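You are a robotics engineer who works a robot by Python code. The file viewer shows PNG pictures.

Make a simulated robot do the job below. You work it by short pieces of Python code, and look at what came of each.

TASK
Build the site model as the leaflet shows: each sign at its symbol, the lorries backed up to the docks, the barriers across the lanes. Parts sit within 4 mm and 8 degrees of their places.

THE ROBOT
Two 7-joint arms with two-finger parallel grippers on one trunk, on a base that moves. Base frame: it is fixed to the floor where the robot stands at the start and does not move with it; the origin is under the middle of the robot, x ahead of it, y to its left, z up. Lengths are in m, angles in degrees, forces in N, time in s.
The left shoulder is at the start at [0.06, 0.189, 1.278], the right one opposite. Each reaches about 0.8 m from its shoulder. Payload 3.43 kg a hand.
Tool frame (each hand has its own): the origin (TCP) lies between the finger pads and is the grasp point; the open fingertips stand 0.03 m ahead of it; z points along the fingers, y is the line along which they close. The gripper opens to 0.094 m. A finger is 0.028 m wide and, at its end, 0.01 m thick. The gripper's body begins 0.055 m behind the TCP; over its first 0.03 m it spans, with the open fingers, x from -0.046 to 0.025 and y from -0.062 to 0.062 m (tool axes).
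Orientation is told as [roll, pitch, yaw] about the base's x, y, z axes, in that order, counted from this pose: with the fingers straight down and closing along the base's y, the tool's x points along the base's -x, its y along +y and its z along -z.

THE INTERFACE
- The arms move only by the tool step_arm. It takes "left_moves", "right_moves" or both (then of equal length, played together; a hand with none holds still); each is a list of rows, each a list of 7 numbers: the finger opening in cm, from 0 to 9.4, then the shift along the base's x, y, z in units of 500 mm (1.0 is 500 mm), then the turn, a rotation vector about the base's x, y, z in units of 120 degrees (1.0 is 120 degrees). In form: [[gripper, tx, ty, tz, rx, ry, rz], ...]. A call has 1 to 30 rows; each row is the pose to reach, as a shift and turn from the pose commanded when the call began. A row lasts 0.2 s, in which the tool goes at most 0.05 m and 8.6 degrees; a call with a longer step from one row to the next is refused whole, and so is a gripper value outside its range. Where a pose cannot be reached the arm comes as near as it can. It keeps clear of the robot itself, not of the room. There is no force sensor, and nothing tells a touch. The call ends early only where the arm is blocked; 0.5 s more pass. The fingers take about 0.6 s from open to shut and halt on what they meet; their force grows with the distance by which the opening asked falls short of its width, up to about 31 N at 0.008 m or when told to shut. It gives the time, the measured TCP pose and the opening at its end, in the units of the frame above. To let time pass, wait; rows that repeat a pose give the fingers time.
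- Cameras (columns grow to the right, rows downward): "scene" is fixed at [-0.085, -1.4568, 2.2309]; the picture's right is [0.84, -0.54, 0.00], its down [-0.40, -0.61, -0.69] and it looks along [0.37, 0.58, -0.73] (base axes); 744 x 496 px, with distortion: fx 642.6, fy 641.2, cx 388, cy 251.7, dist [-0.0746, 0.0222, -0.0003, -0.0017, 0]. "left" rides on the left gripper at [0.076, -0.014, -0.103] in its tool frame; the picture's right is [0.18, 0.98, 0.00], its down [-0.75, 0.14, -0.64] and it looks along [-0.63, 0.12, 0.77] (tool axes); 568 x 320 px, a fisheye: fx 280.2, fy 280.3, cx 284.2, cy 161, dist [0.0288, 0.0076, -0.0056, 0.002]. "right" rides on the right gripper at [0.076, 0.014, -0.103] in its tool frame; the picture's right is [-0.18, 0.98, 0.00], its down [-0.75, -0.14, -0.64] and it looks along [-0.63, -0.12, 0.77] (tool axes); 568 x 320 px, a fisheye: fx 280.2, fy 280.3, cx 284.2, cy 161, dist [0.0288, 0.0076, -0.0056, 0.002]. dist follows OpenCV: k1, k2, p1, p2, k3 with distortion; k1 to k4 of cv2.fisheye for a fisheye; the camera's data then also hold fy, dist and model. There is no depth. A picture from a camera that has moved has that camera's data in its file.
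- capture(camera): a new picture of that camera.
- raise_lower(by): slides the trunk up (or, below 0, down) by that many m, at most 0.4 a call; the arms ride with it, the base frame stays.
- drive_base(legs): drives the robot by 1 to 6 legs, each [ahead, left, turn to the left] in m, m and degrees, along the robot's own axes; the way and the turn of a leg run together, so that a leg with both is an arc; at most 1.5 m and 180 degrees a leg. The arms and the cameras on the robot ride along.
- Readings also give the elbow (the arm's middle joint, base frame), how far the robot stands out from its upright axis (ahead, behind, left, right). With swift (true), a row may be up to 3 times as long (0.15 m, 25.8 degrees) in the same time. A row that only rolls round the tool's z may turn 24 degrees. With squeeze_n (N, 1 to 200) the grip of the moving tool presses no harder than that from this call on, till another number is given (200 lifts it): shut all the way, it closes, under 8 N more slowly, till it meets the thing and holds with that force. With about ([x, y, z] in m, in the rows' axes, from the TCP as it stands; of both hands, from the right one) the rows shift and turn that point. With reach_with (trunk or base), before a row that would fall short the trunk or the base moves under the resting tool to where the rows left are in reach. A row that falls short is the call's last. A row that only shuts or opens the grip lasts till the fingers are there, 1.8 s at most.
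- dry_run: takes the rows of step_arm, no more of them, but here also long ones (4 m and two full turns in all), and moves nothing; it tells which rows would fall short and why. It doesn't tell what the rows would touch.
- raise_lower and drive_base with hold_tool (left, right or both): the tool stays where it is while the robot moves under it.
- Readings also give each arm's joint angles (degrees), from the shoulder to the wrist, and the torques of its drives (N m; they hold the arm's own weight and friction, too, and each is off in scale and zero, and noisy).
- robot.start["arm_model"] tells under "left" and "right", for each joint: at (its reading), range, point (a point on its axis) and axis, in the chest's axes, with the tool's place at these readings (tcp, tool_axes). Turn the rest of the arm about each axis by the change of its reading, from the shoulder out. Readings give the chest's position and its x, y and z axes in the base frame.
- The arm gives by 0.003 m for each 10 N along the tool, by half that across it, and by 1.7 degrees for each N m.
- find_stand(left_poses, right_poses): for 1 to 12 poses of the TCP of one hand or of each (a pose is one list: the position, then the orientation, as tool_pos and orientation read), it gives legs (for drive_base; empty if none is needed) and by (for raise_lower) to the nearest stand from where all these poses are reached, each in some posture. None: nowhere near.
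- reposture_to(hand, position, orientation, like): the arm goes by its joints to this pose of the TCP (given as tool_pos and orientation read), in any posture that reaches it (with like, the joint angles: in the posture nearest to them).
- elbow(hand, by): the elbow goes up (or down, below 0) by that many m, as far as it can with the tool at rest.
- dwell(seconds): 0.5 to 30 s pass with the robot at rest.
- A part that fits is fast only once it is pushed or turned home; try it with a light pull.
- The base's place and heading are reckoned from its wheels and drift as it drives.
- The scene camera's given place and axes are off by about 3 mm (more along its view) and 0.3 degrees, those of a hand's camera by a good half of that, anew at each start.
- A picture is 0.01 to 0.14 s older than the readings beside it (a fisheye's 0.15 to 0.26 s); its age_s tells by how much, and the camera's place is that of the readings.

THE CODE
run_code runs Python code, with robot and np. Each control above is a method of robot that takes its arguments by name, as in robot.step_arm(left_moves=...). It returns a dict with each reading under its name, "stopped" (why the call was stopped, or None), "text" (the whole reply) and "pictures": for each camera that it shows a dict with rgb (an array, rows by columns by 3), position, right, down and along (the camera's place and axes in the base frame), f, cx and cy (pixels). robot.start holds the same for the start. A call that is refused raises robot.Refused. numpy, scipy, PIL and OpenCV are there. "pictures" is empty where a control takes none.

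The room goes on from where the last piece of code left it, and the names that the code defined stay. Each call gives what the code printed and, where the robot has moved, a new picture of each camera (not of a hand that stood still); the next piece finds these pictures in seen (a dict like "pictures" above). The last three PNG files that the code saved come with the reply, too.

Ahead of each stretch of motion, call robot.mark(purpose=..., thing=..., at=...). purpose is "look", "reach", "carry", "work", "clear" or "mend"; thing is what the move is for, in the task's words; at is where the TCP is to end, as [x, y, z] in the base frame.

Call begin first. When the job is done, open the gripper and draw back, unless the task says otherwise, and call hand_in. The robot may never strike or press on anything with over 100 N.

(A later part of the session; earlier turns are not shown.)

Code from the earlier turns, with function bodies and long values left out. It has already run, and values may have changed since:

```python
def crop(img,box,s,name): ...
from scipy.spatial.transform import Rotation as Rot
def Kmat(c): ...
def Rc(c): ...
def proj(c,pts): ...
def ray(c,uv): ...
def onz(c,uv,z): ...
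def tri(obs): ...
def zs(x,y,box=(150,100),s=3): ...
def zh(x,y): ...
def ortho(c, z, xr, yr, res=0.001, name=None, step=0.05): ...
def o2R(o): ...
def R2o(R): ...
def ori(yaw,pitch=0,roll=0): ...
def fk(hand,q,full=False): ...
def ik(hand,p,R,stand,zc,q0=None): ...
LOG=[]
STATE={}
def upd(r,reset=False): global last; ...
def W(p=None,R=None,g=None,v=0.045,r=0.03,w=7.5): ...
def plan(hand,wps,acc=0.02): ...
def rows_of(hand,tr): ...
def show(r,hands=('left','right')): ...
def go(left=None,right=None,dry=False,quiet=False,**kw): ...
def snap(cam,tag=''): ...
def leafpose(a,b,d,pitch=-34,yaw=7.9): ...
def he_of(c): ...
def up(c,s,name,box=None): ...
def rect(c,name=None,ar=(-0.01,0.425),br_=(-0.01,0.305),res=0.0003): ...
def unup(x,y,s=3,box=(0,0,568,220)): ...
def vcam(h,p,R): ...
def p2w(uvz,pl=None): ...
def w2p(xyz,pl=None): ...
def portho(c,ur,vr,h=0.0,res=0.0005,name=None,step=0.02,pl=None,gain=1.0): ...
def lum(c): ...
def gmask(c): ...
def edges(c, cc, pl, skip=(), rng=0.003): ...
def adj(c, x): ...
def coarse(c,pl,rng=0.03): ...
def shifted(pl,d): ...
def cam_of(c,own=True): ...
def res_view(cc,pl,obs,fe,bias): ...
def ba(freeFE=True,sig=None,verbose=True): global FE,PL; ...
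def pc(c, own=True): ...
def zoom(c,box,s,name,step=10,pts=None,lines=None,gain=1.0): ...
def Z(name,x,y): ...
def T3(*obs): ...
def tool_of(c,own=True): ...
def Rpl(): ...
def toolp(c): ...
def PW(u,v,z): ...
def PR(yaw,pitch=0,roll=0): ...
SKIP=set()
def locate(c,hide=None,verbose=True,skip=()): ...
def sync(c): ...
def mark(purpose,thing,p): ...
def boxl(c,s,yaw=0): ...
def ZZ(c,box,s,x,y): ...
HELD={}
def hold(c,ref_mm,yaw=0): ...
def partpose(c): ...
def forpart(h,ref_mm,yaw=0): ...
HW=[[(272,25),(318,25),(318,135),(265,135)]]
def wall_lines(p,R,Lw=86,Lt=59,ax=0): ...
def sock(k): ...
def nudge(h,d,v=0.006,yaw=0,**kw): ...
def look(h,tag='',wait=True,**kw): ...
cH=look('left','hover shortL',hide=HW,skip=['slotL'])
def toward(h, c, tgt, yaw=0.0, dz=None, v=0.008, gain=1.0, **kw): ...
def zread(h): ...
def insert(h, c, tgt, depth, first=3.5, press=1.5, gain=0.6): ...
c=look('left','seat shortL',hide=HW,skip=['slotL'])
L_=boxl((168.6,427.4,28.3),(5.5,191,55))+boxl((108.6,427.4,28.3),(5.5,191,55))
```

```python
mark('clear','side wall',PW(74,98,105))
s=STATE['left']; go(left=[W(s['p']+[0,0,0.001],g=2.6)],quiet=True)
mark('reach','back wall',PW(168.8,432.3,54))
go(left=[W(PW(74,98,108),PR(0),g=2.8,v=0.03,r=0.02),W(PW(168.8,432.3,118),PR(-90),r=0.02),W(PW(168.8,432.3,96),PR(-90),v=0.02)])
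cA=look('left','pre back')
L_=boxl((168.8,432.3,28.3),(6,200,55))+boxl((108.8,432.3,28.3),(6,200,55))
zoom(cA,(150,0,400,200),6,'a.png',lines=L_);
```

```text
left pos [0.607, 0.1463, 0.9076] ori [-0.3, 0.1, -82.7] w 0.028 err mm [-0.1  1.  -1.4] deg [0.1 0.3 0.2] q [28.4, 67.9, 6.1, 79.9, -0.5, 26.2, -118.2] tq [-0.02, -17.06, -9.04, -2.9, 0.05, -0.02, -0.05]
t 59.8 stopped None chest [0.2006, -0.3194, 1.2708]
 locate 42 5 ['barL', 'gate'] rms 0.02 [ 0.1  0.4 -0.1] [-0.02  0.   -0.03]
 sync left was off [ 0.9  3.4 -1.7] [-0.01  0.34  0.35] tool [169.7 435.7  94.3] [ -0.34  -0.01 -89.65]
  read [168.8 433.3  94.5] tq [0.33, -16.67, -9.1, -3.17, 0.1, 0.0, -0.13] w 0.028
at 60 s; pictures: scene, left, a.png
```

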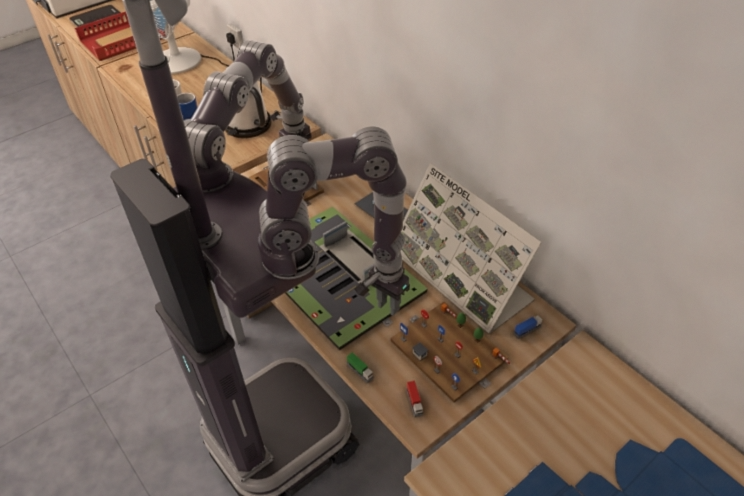

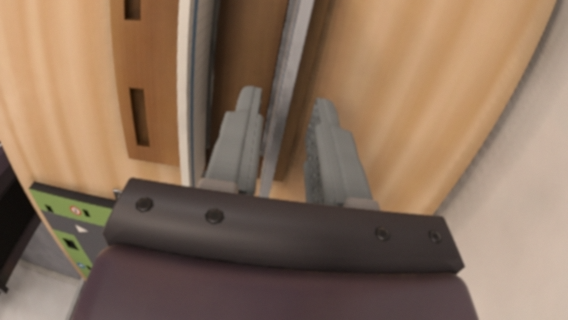

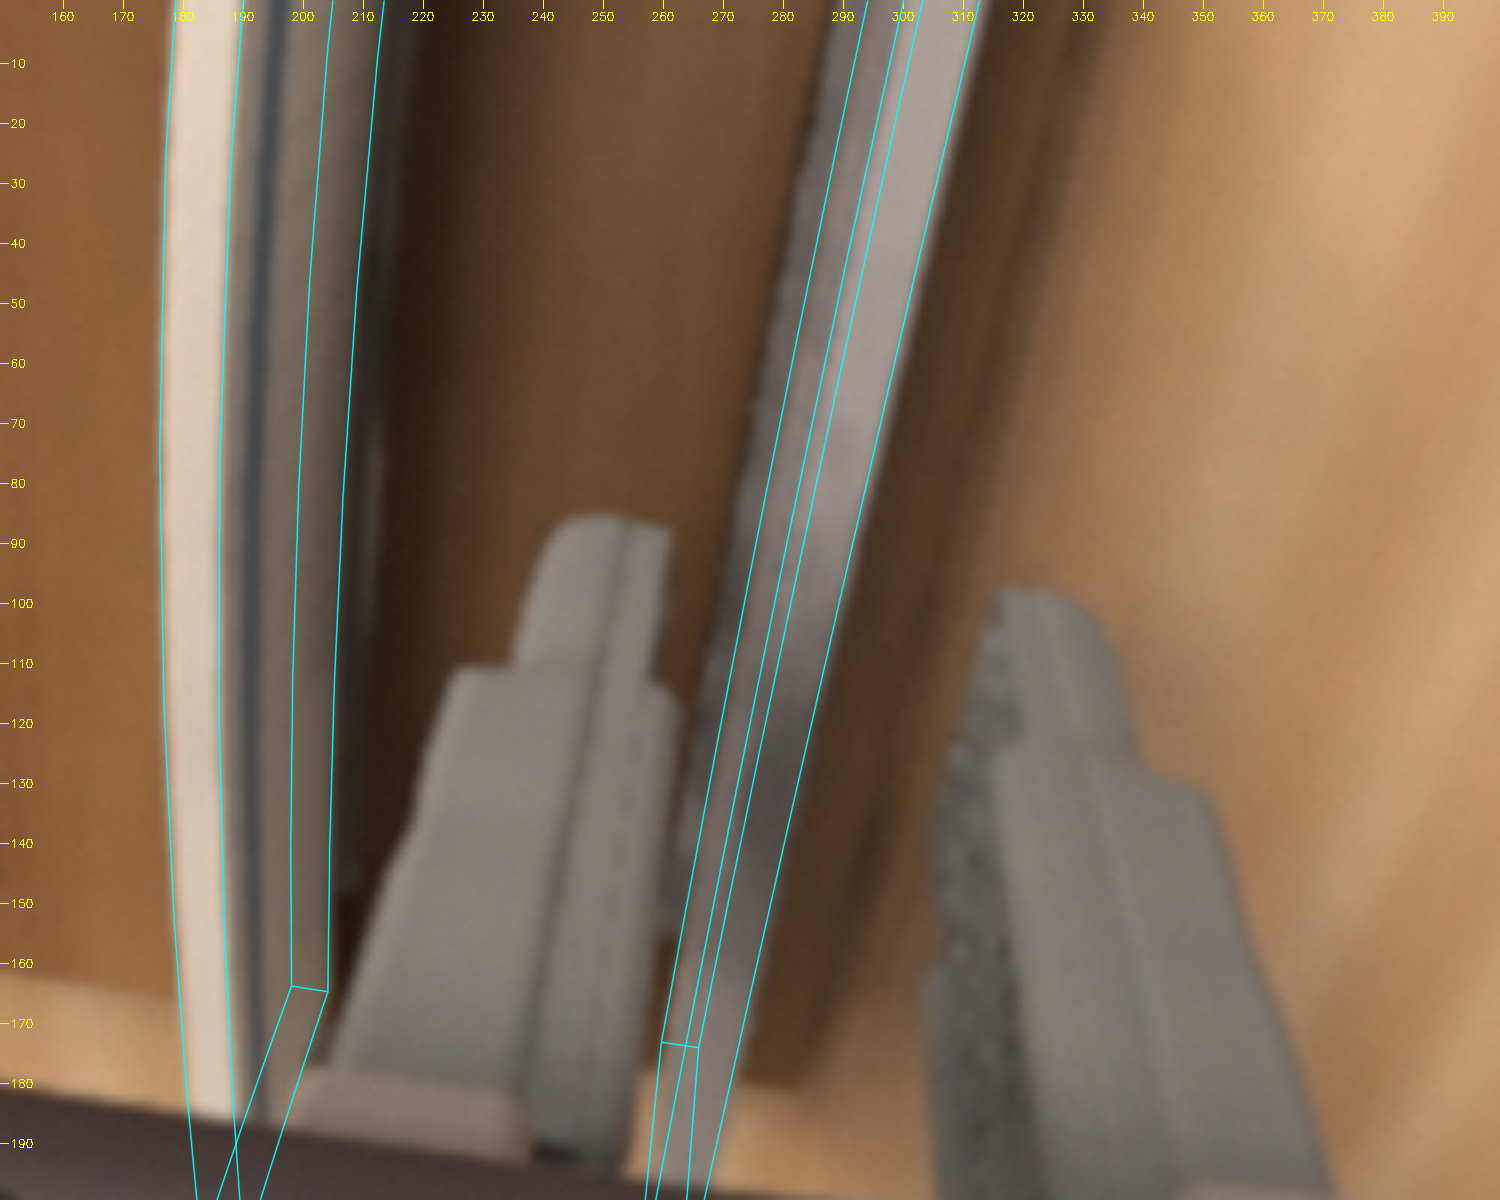

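```python
go(left=[W(PW(168.9,432.3,53.5),PR(-90),g=2.2,v=0.025)],quiet=True)
go(left=[W(g=0.0)],quiet=True)
cG=snap('left','grip back'); print(last['left_width'],toolp(cG)[0]*1000,R2o(toolp(cG)[1]))
mark('carry','back wall',PW(120.8,1,52))
go(left=[W(PW(169,432.3,100),PR(-90),v=0.02,r=0.02),W(PW(150,230,112),r=0.05),W(PW(133,2,112),r=0.02),W(PW(132,2,76),v=0.015)])
cH=look('left','hover back',hide=[[(255,0),(335,0),(318,135),(255,135)]],skip=['slotB','tree1','tree2']); 
HR=[[(430,115),(455,108),(486,150),(490,200),(415,200)],[(535,128),(568,128),(568,200),(515,200)]]
cH2=look('right','hover back',wait=False,skip=['slotB','P'],hide=HR)
q,Rq=toolp(cH); HELD['left']=dict(t=np.array([0,-0.0005,0.0622]),R=ori(-90).T)
pp_,Rp_=partpose(cH)
zoom(cH,(240,0,340,120),10,'a.png',gain=1.5,lines=wall_lines(pp_,Rp_,200,159,1)+sock('slotB')); zoom(cH2,(460,150,568,240),12,'b.png',gain=1.5,lines=wall_lines(pp_,Rp_,200,159,1)+sock('slotB'));
```

```text
0.0093 [167.444  430.9175  54.8701] [  0.0492   0.1552 -90.2885]
left pos [0.622, -0.2895, 0.8895] ori [0.1, 0.2, -83.2] w 0.0093 err mm [-1.8 -3.3  0.5] deg [ 0.2 -0.1 -0.3] q [-30.7, 63.2, 14.3, 84.8, -0.6, 17.8, -59.6] tq [0.03, -15.83, -8.52, -2.66, 0.05, -0.01, -0.01]
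t 67.1 stopped None chest [0.2014, -0.3197, 1.2707]
 locate 44 43 ['barR', 'bay2', 'bay3', 'noentry', 'slotF', 'tri'] rms 0.16 [-0.6  0.9  1.7] [-0.03 -0.04 -0.03]
 sync left was off [-1.9 -2.2  1.1] [ 0.09 -0.03 -0.27] tool [130.1  -0.2  77.1] [  0.02   0.09 -90.27]
  read [129.8  -1.   76.5] tq [0.43, -16.16, -8.53, -2.3, 0.13, 0.03, -0.11] w 0.0093
 locate 45 44 ['bay1', 'bay2', 'bay3', 'slotF', 'stop', 'tri'] rms 0.07 [-0.6 -1.  -0.9] [ 0.05 -0.04 -0.01]
 sync right was off [ 0.1 -0.2 -0.3] [ 0.05 -0.01  0.02] tool [ -28.6 -278.4  139.3] [-0.32  0.03 12.84]
  read [ -27.8 -278.2  138.9] tq [-0.04, -6.67, -5.5, -0.47, -0.24, 0.17, -0.13] w 0.0301
 part at [129.6   -0.13  14.9 ] [ 0.09 -0.02 -0.27]
at 68 s; pictures: scene, left, a.png, b.png
```

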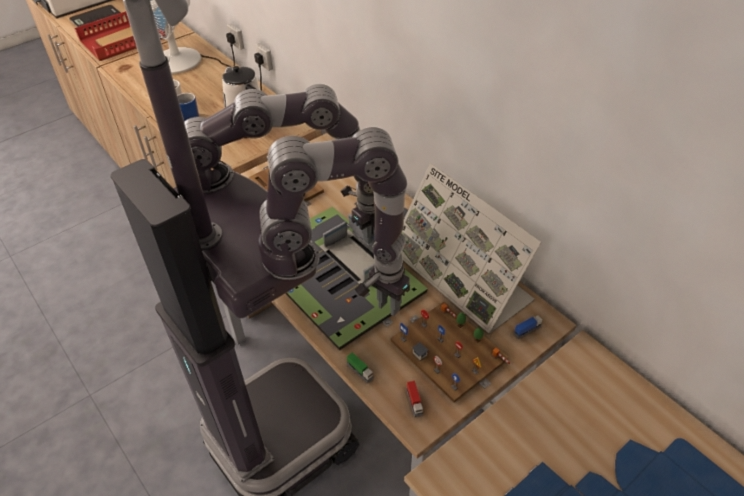

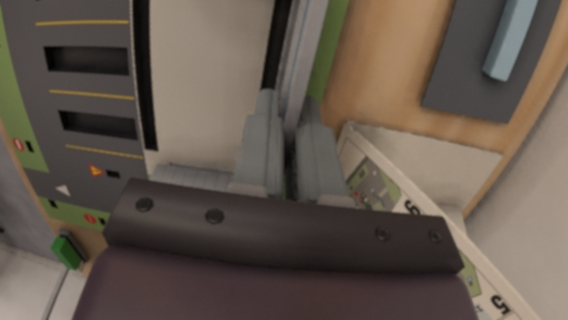

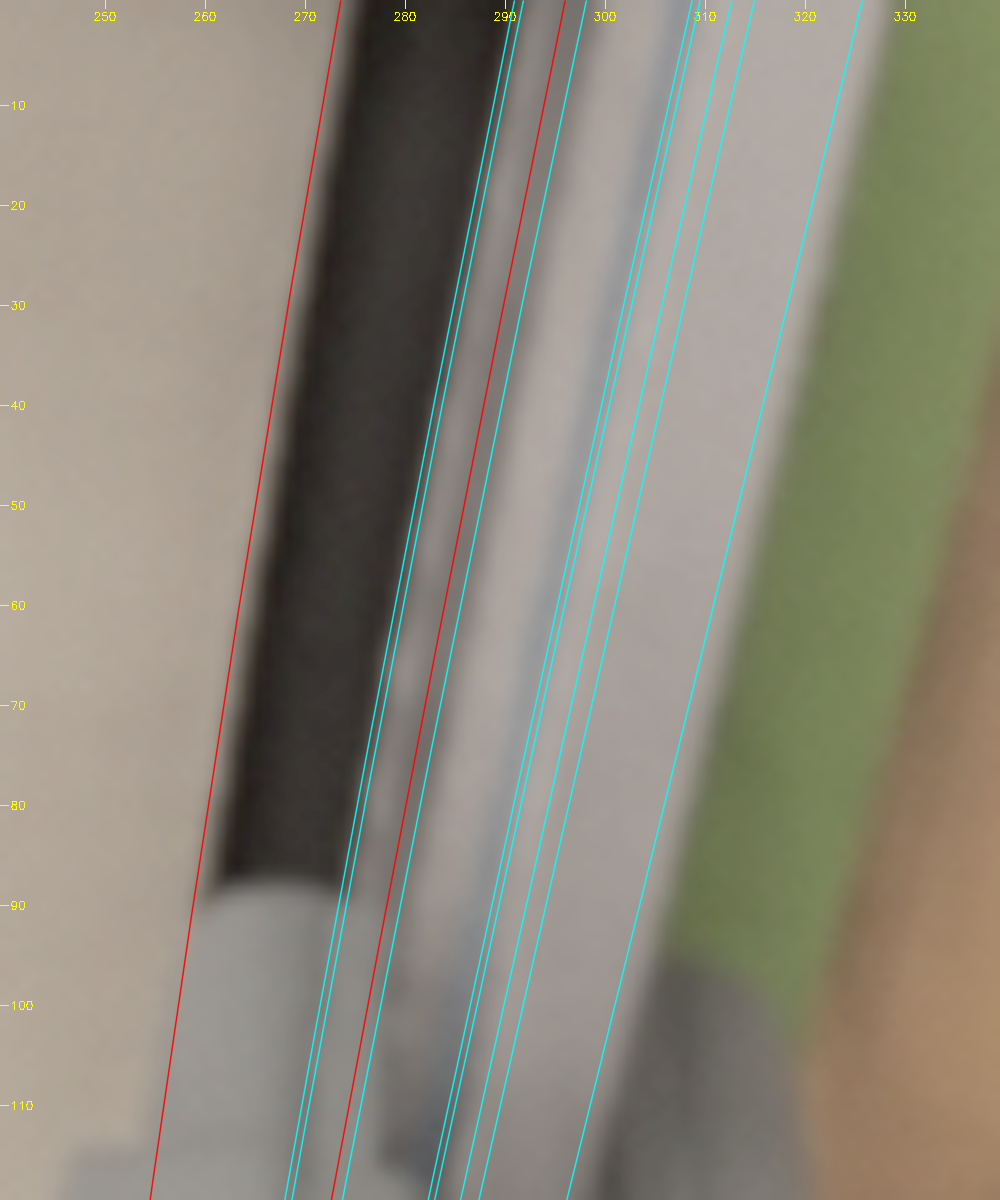

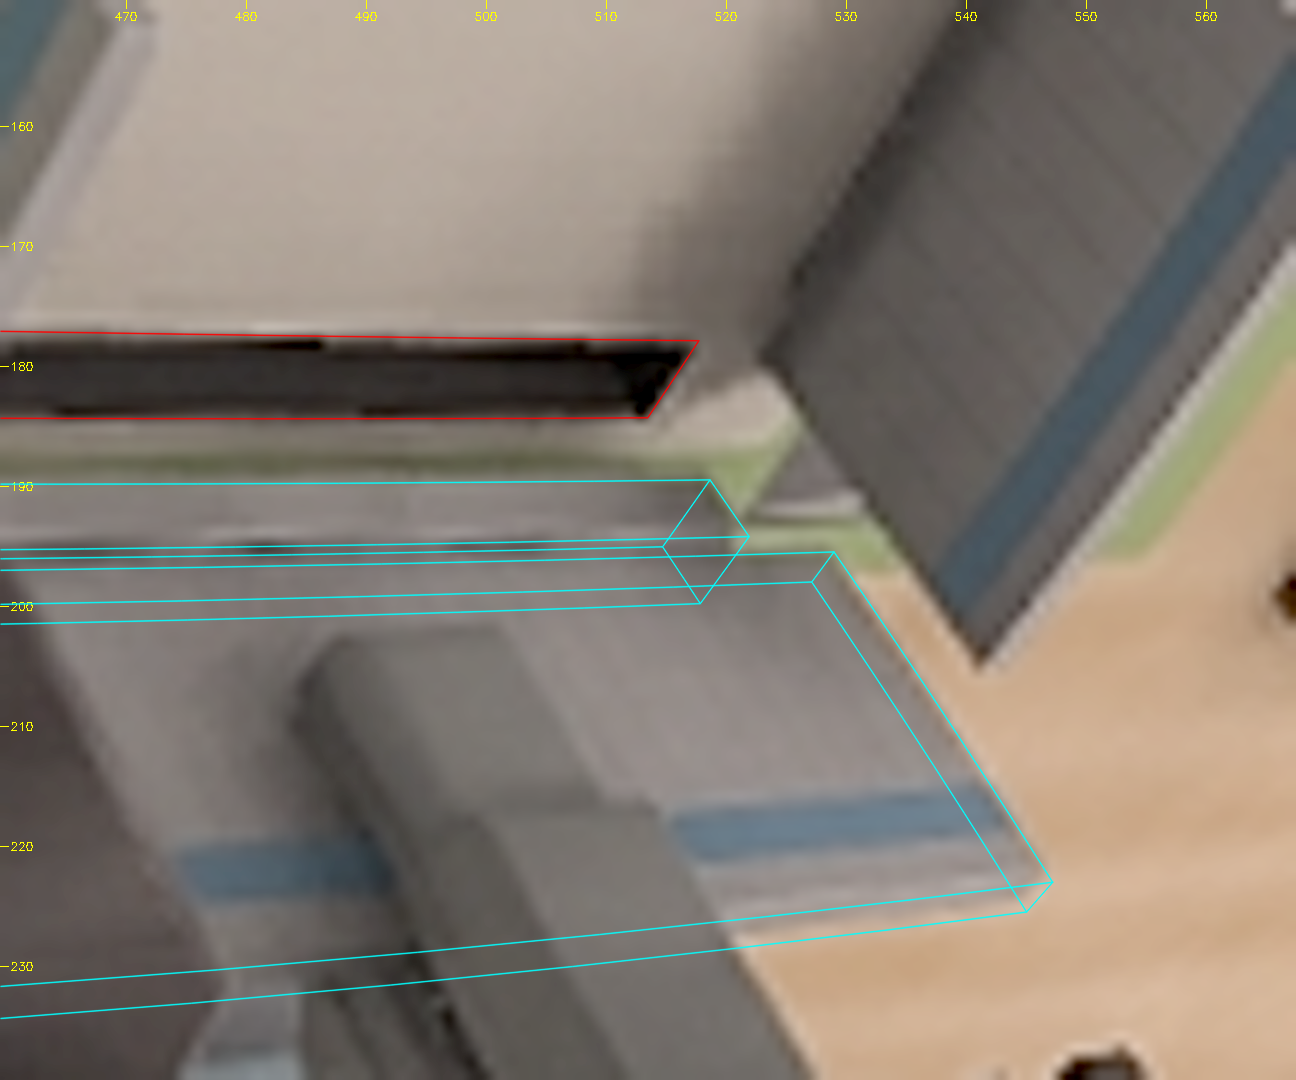

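```python
def onp(o,ax,val):
    c,uv=o; r=ray(c,uv)[0]; t=(val/1000-c['position'][ax])/r[ax]; return np.round((c['position']+t*r)*1000,2)
HB=[[(289,0),(335,0),(318,135),(268,135),(272,90)]]
locate(cH,hide=HB,skip=['tree1','tree2']); sync(cH); pp_,Rp_=partpose(cH)
im=zoom(cH2,(505,170,555,235),18,'b.png',gain=1.3)
zoom(cH,(240,0,340,120),10,'a.png',gain=1.5,lines=wall_lines(pp_,Rp_,200,159,1)[:1]+sock('slotB'));
```

```text
locate 44 45 ['barR', 'bay2', 'bay3', 'noentry', 'slotB', 'slotF', 'tri'] rms 0.16 [-0.7  0.5  2.1] [-0.07 -0.07 -0.07]
 sync left was off [-0.2 -0.1 -0.5] [-0.04  0.04  0.02] tool [129.9  -0.3  76.6] [ -0.02   0.05 -90.26]
 part at [129.38  -0.27  14.43] [ 0.05  0.02 -0.26]
at 68 s; pictures: b.png, a.png
```

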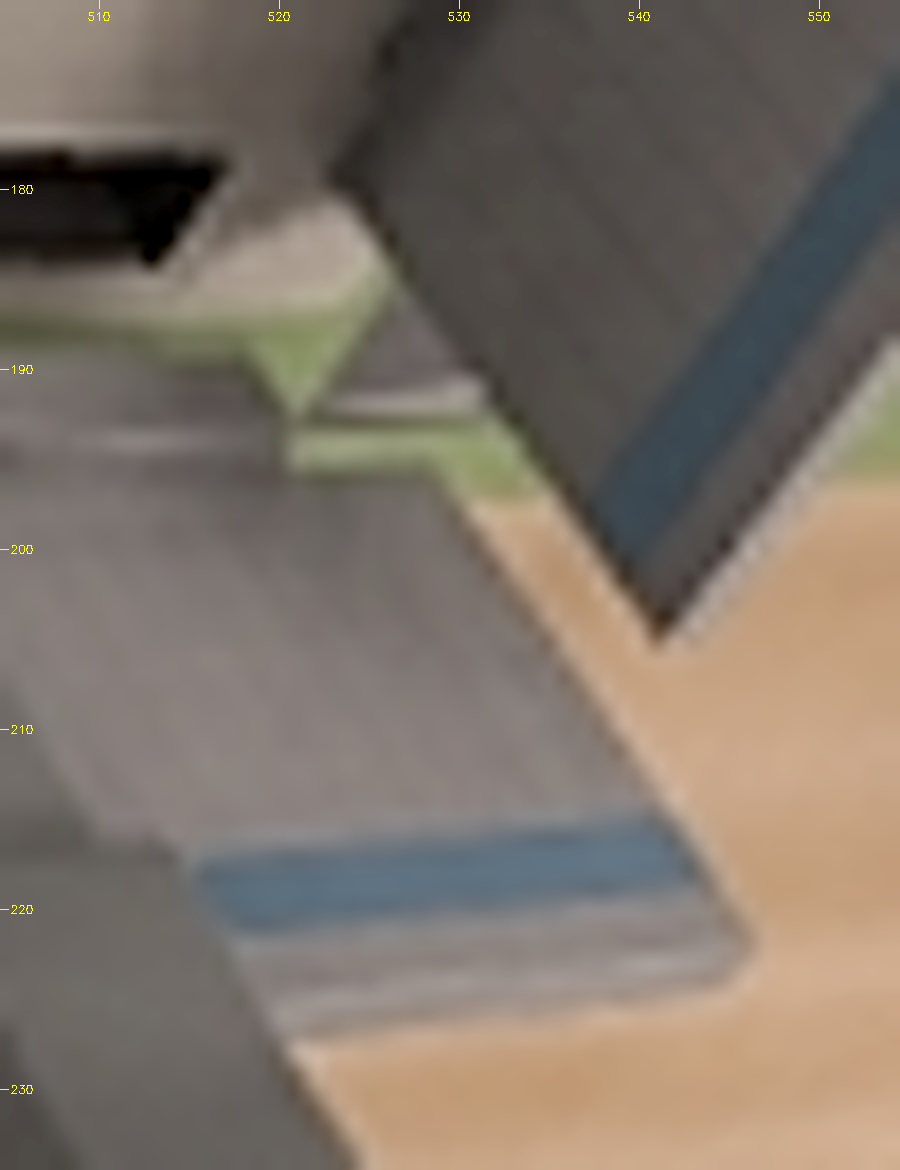

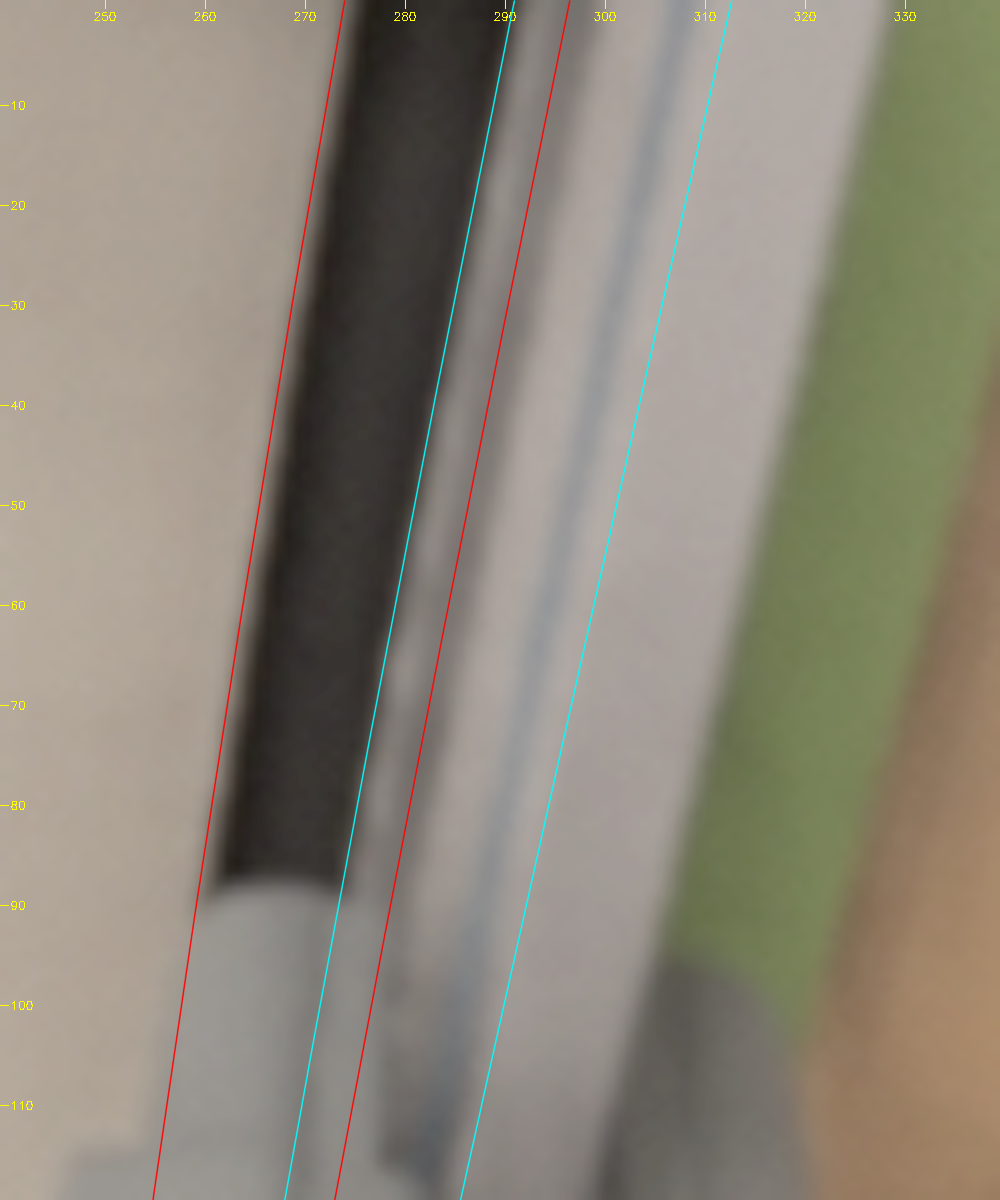

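```python
u0=129.5+0.4
print('wall top corner',onp(Z('b.png',756,942),0,u0-3),'bottom corner',onp(Z('b.png',432,470),0,u0-3),'tab corner',onp(Z('b.png',243,352),0,u0-6), 'tab top',onp(Z('b.png',298,432),0,u0-6))
print('slot corner',onp(Z('b.png',236,158),2,0),onp(Z('b.png',158,272),2,0))
print('left wall far top corner',onp(Z('b.png',660,648),1,95),'bottom',onp(Z('b.png',325,170),2,0))
```

```text
wall top corner [126.9   99.23  78.16] bottom corner [126.9   97.74  25.71] tab corner [123.9   78.43  14.21] tab top [123.9   78.39  23.62]
slot corner [114.92  81.73   0.  ] [128.31  81.42   0.  ]
left wall far top corner [116.54  95.    55.72] bottom [116.23  95.08   0.  ]
at 68 s; pictures: none, as the robot has not moved
```

```python
hold(cH,(129.55,-0.9,13.9),-0.26)
toward('left',cH,(120.9,1.0,3.0))
c=look('left','near back',hide=[[(280,0),(335,0),(318,135),(255,135),(262,90)]],skip=['slotB','tree1','tree2']); pp_,Rp_=partpose(c)
c2_=look('right','near back',wait=False,skip=['slotB','P'],hide=HR)
zoom(c,(240,0,340,120),10,'a.png',gain=1.5,lines=wall_lines(pp_,Rp_,200,159,1)[:1]+sock('slotB')); zoom(c2_,(490,160,555,225),16,'b.png',gain=1.3,lines=wall_lines(pp_,Rp_,200,159,1)[:1]+sock('slotB'));
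```

```text
held at [-0.6 -0.3 62.7] [-0.02 -0.05 -0.26]
 move [ -8.65   1.9  -10.9 ] 0.26
 locate 46 41 ['barR', 'bay2', 'bay3', 'noentry', 'slotF'] rms 0.13 [-0.7 -0.   0.8] [-0.01 -0.01 -0.02]
 sync left was off [ 0.8 -0.   1. ] [ 0.08  0.01 -0.31] tool [122.1   1.6  66.7] [ -0.02   0.13 -90.31]
  read [121.2   2.5  67.5] tq [0.4, -15.51, -8.14, -2.22, 0.1, 0.0, -0.13] w 0.0093
 part at [121.74   1.08   4.02] [ 0.08  0.01 -0.31]
 locate 47 44 ['bay1', 'bay2', 'bay3', 'slotF', 'stop', 'tri'] rms 0.07 [-0.6 -1.  -0.9] [ 0.04 -0.04 -0.01]
 sync right was off [-0. -0. -0.] [-0.   -0.    0.01] tool [ -28.6 -278.4  139.3] [-0.33  0.02 12.85]
  read [ -27.9 -278.2  138.9] tq [-0.12, -7.0, -5.4, -0.56, -0.23, 0.15, -0.17] w 0.0301
at 69 s; pictures: scene, left, a.png, b.png
```

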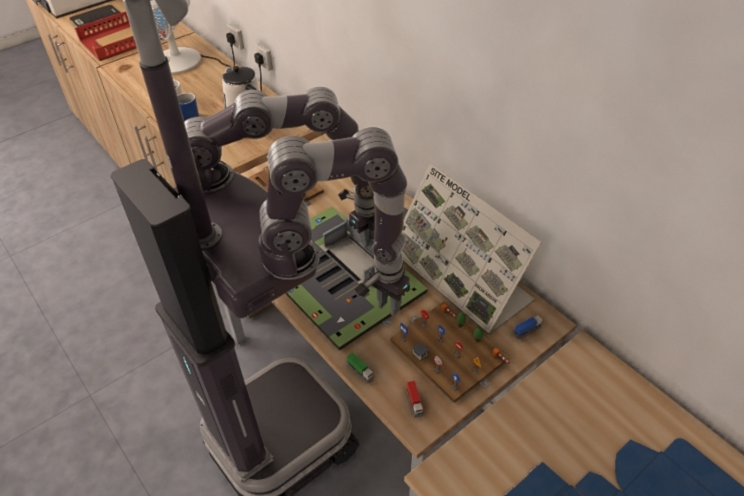

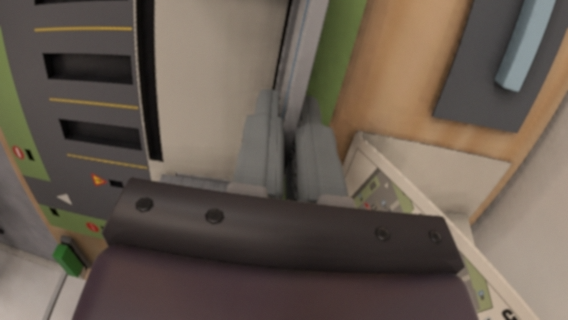

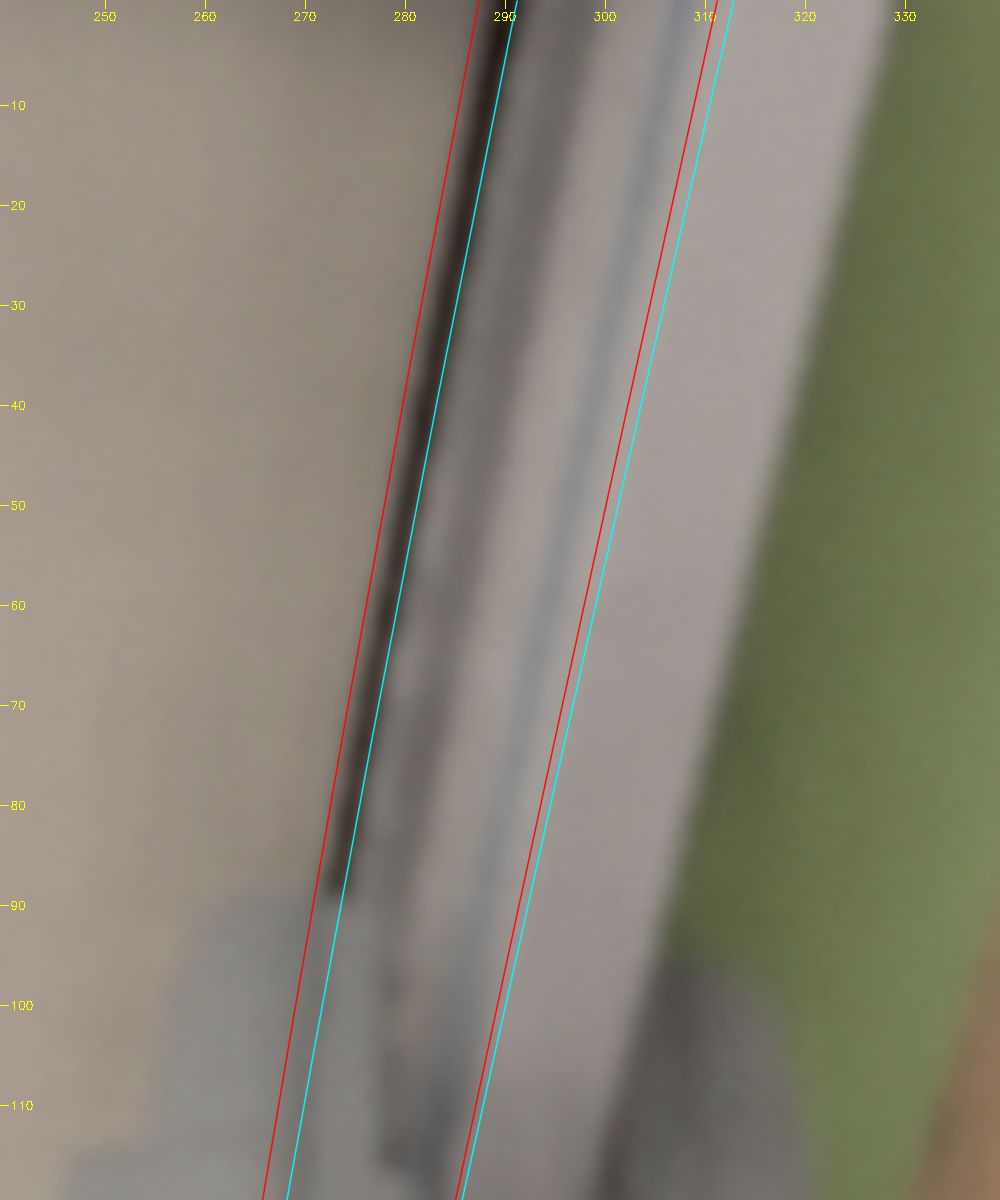

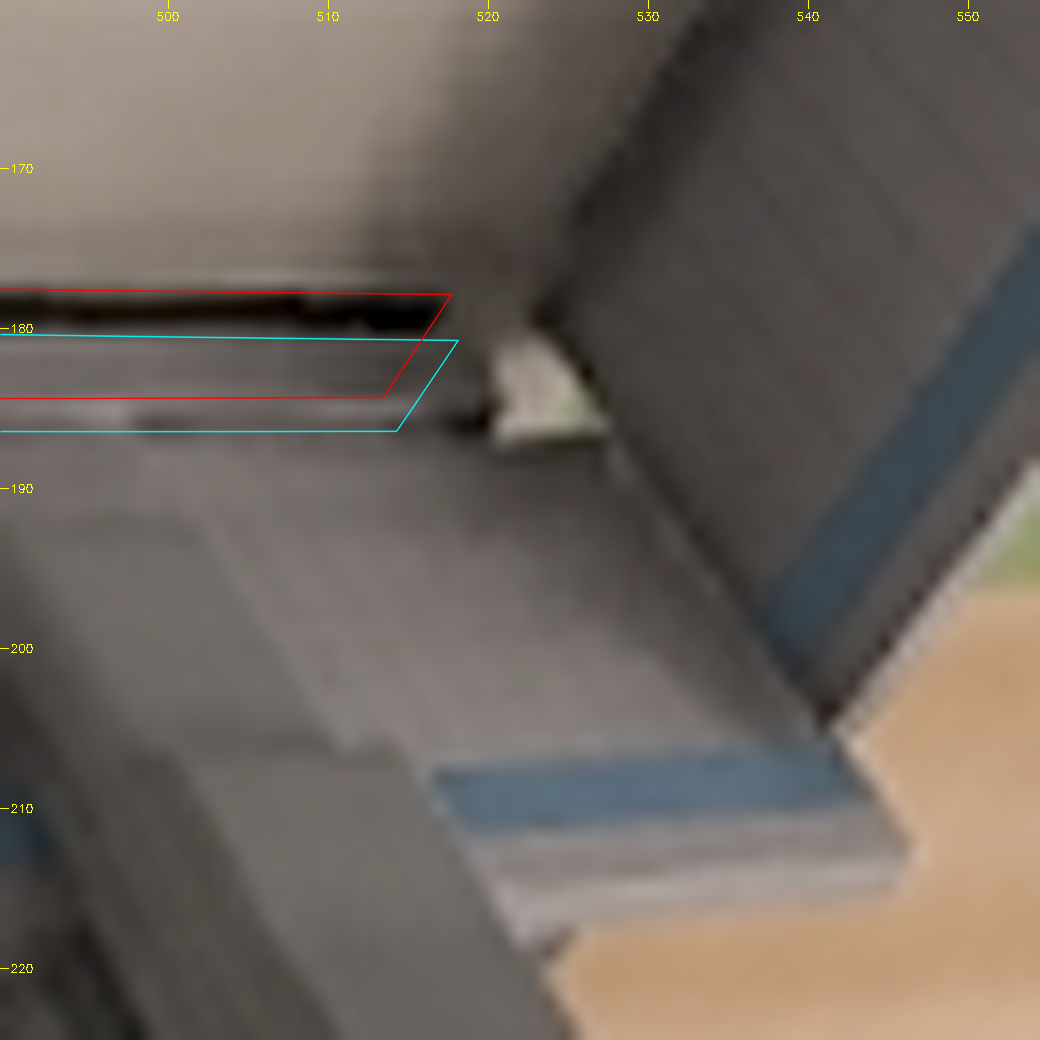

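```python
toward('left',c,(120.8,1.0,1.8),gain=0.9)
HB2=[[(280,0),(335,0),(318,135),(255,135),(262,90)]]
c=look('left','near back',hide=HB2,skip=['slotB','tree1','tree2']); pp_,Rp_=partpose(c)
```

```text
move [-0.85 -0.07 -2.22] 0.31
 locate 48 42 ['barR', 'bay2', 'bay3', 'noentry', 'slotF', 'tri'] rms 0.13 [1.  0.3 1.5] [-0.05  0.03 -0.05]
 sync left was off [ 0.4 -0.9  0.2] [0.07 0.06 0.2 ] tool [121.6   0.6  64.8] [ -0.09   0.2  -89.8 ]
  read [120.9   1.   65.2] tq [0.27, -15.54, -8.04, -1.98, 0.12, 0.07, -0.09] w 0.0093
 part at [121.18   0.2    2.03] [0.16 0.07 0.2 ]
at 70 s; pictures: scene
```

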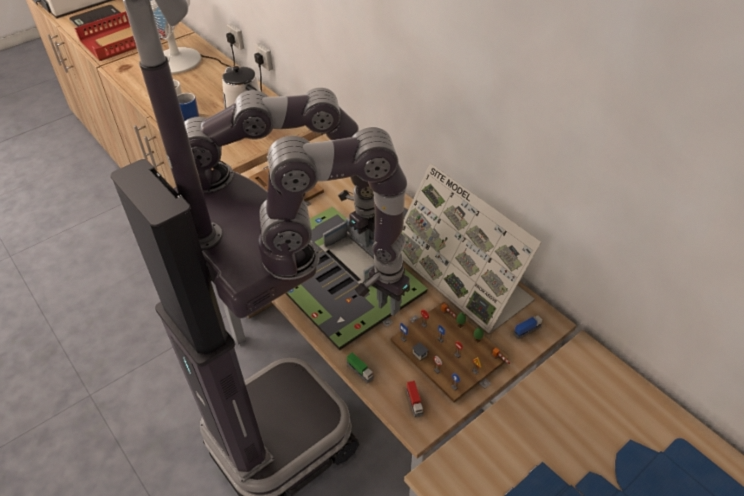

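```python
STATE['left']['R']=Rot.from_euler('z',0.0,degrees=True).as_matrix()@STATE['left']['R']
ok=insert('left',c,(120.8,1.0),10,gain=0.8)
c=look('left','seat back',hide=HB2,skip=['slotB','tree1','tree2']); pp_,Rp_=partpose(c)
```

```text
went -4.4 of -5.5 [1.3, -15.11, -6.72, -0.87, -0.17, 0.41, -0.07]
 total -9.9 of -12.0 [1.17, -10.99, -5.89, -1.31, -0.17, 0.08, -0.04]
 locate 49 41 ['barR', 'bay2', 'bay3', 'noentry', 'slotF'] rms 0.12 [0.2 0.2 2.1] [-0.06  0.02 -0.03]
 sync left was off [-0.4 -0.8  3.1] [-0.14 -0.09  0.01] tool [120.9   0.4  54.3] [  0.01   0.06 -89.79]
  read [120.8   0.8  55.3] tq [1.18, -11.6, -5.37, -1.06, -0.1, 0.04, -0.14] w 0.0093
 part at [120.56  -0.12  -8.44] [ 0.01 -0.03  0.2 ]
at 72 s; pictures: scene, left
```

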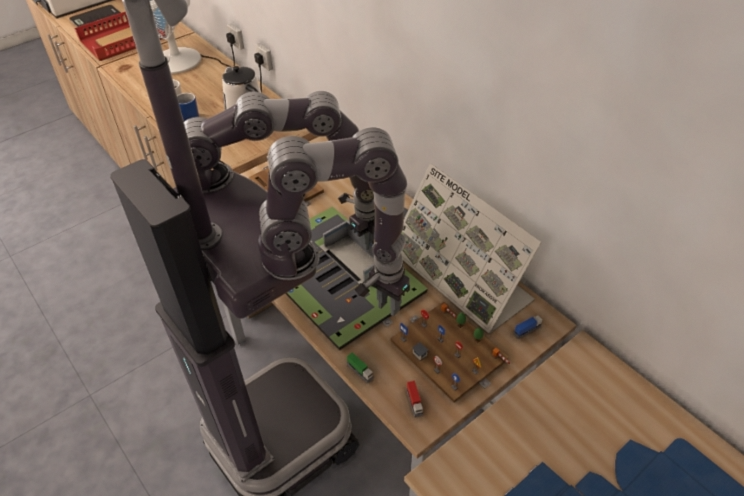

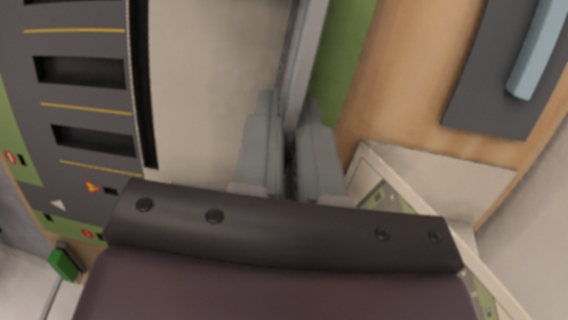

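```python
c2_=look('right','seat back',wait=False,skip=['slotB','P'],hide=HR)
L_=boxl((120.8,1,27.5),(6,200,55))+boxl((73.9,98,27.5),(86,6,55))
zoom(c2_,(450,160,555,225),12,'b.png',gain=1.3,lines=L_); zoom(c2_,(450,160,555,225),12,'a.png',gain=1.3);
```

```text
locate 50 44 ['bay1', 'bay2', 'bay3', 'slotF', 'stop', 'tri'] rms 0.07 [-0.7 -0.9 -0.7] [ 0.05 -0.02 -0.01]
 sync right was off [-0.1 -0.1 -0.3] [0.04 0.01 0.01] tool [ -28.8 -278.4  139. ] [-0.29  0.02 12.86]
  read [ -28.3 -278.2  138.7] tq [-0.08, -7.15, -5.17, -0.22, -0.21, 0.15, -0.15] w 0.0301
at 72 s; pictures: b.png, a.png
```

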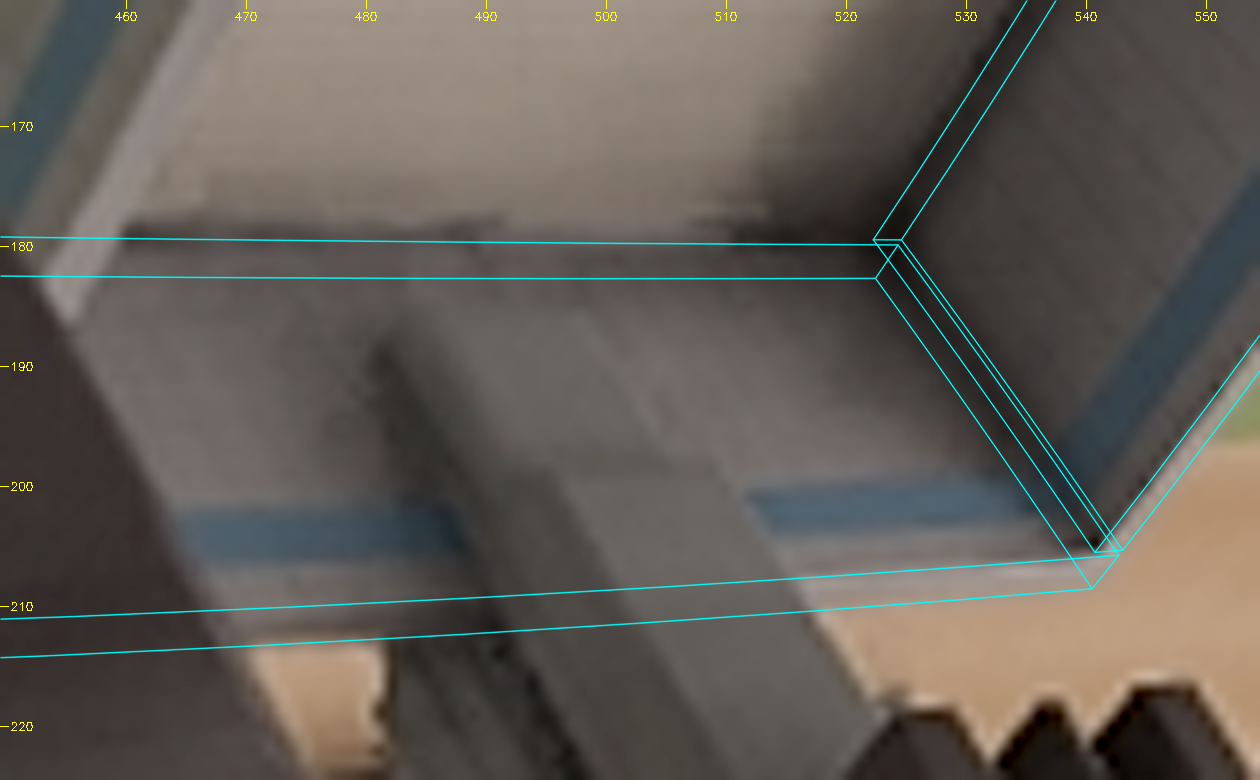

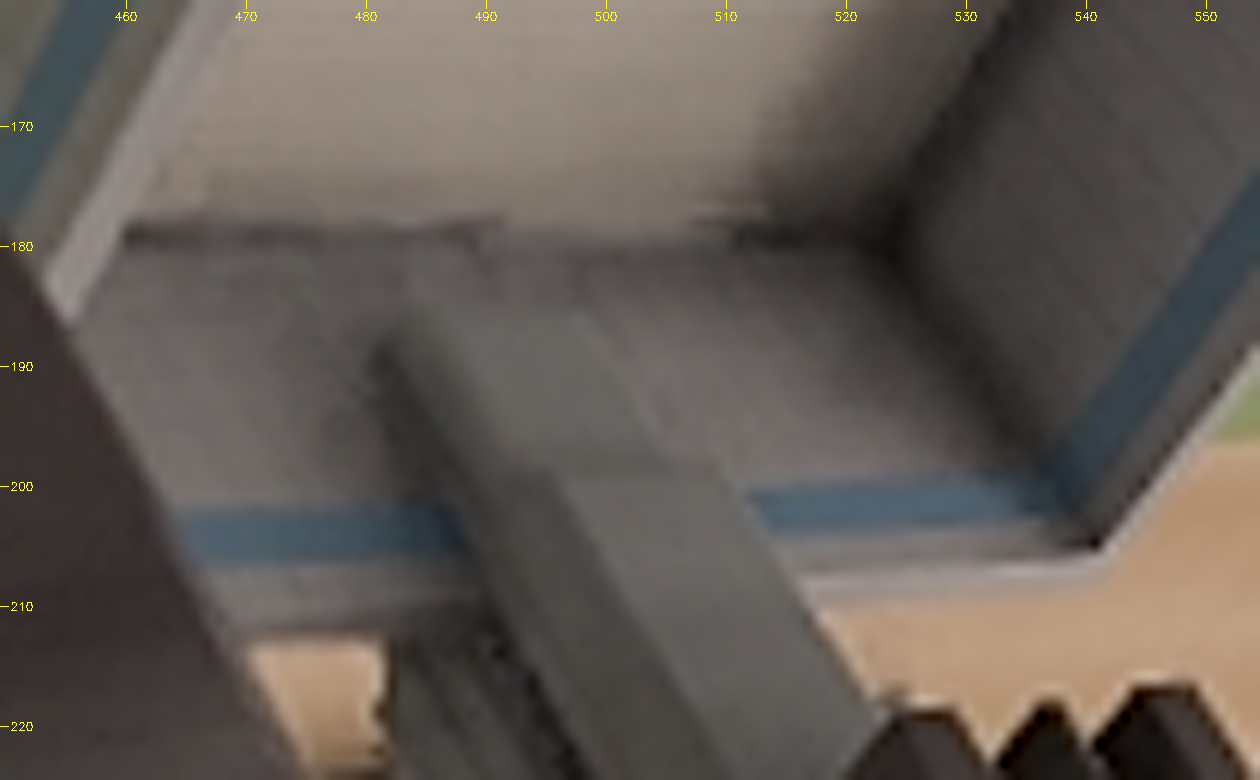

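```python
SKIP.add('slotB')
zoom(LOG[36],(340,20,490,150),9,'a0.png'); zoom(LOG[38],(470,160,568,260),12,'c0.png')
print('door frame top',onp(Z('a0.png',277,577),0,105.8),onp(Z('a0.png',277,577),0,104),onp(Z('c0.png',1035,450),0,105.8),onp(Z('c0.png',1035,430),0,103))
mark('clear','back wall',PW(120.8,1,105))
s=STATE['left']; go(left=[W(s['p']+[0,0,0.002],g=2.6)],quiet=True)
mark('reach','dock wall',PW(108.8,432.3,71))
go(left=[W(PW(120.8,1,110),PR(-90),g=2.8,v=0.03,r=0.02),W(PW(108.8,430,115),PR(-90),r=0.02),W(PW(108.8,430,98),PR(-90),v=0.02)])
cA=look('left','pre dock')
L_=boxl((108.8,432.3,28.3),(6,200,55))
zoom(cA,(200,0,400,200),6,'a.png',lines=L_+[[(0.1048,v/1000,0.001),(0.1048,v/1000,0.037),(0.1048,v/1000+0.032,0.037),(0.1048,v/1000+0.032,0.001)] for v in(356.3,416.3,476.3)]);
```

```text
door frame top [105.8  507.99  36.18] [104.   509.53  40.43] [105.8  392.43  33.75] [103.   387.64  34.49]
left pos [0.5471, 0.139, 0.9087] ori [0.2, 0.3, -82.7] w 0.028 err mm [-0.8  3.4 -2.3] deg [ 0.3 -0.2  0.2] q [32.4, 57.8, 17.1, 88.7, -0.4, 16.0, -122.3] tq [0.52, -15.54, -8.2, -1.93, 0.08, -0.04, -0.11]
t 76.7 stopped None chest [0.202, -0.3189, 1.2716]
 sync left was off [ 0.5  4.  -4.8] [ 0.22 -0.16  0.19] tool [109.3 434.   93.2] [  0.16   0.22 -89.81]
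  read [108.3 433.5  95.7] tq [0.37, -15.31, -8.18, -2.13, 0.11, -0.03, -0.15] w 0.028
at 77 s; pictures: scene, left, a0.png, c0.png, a.png
```

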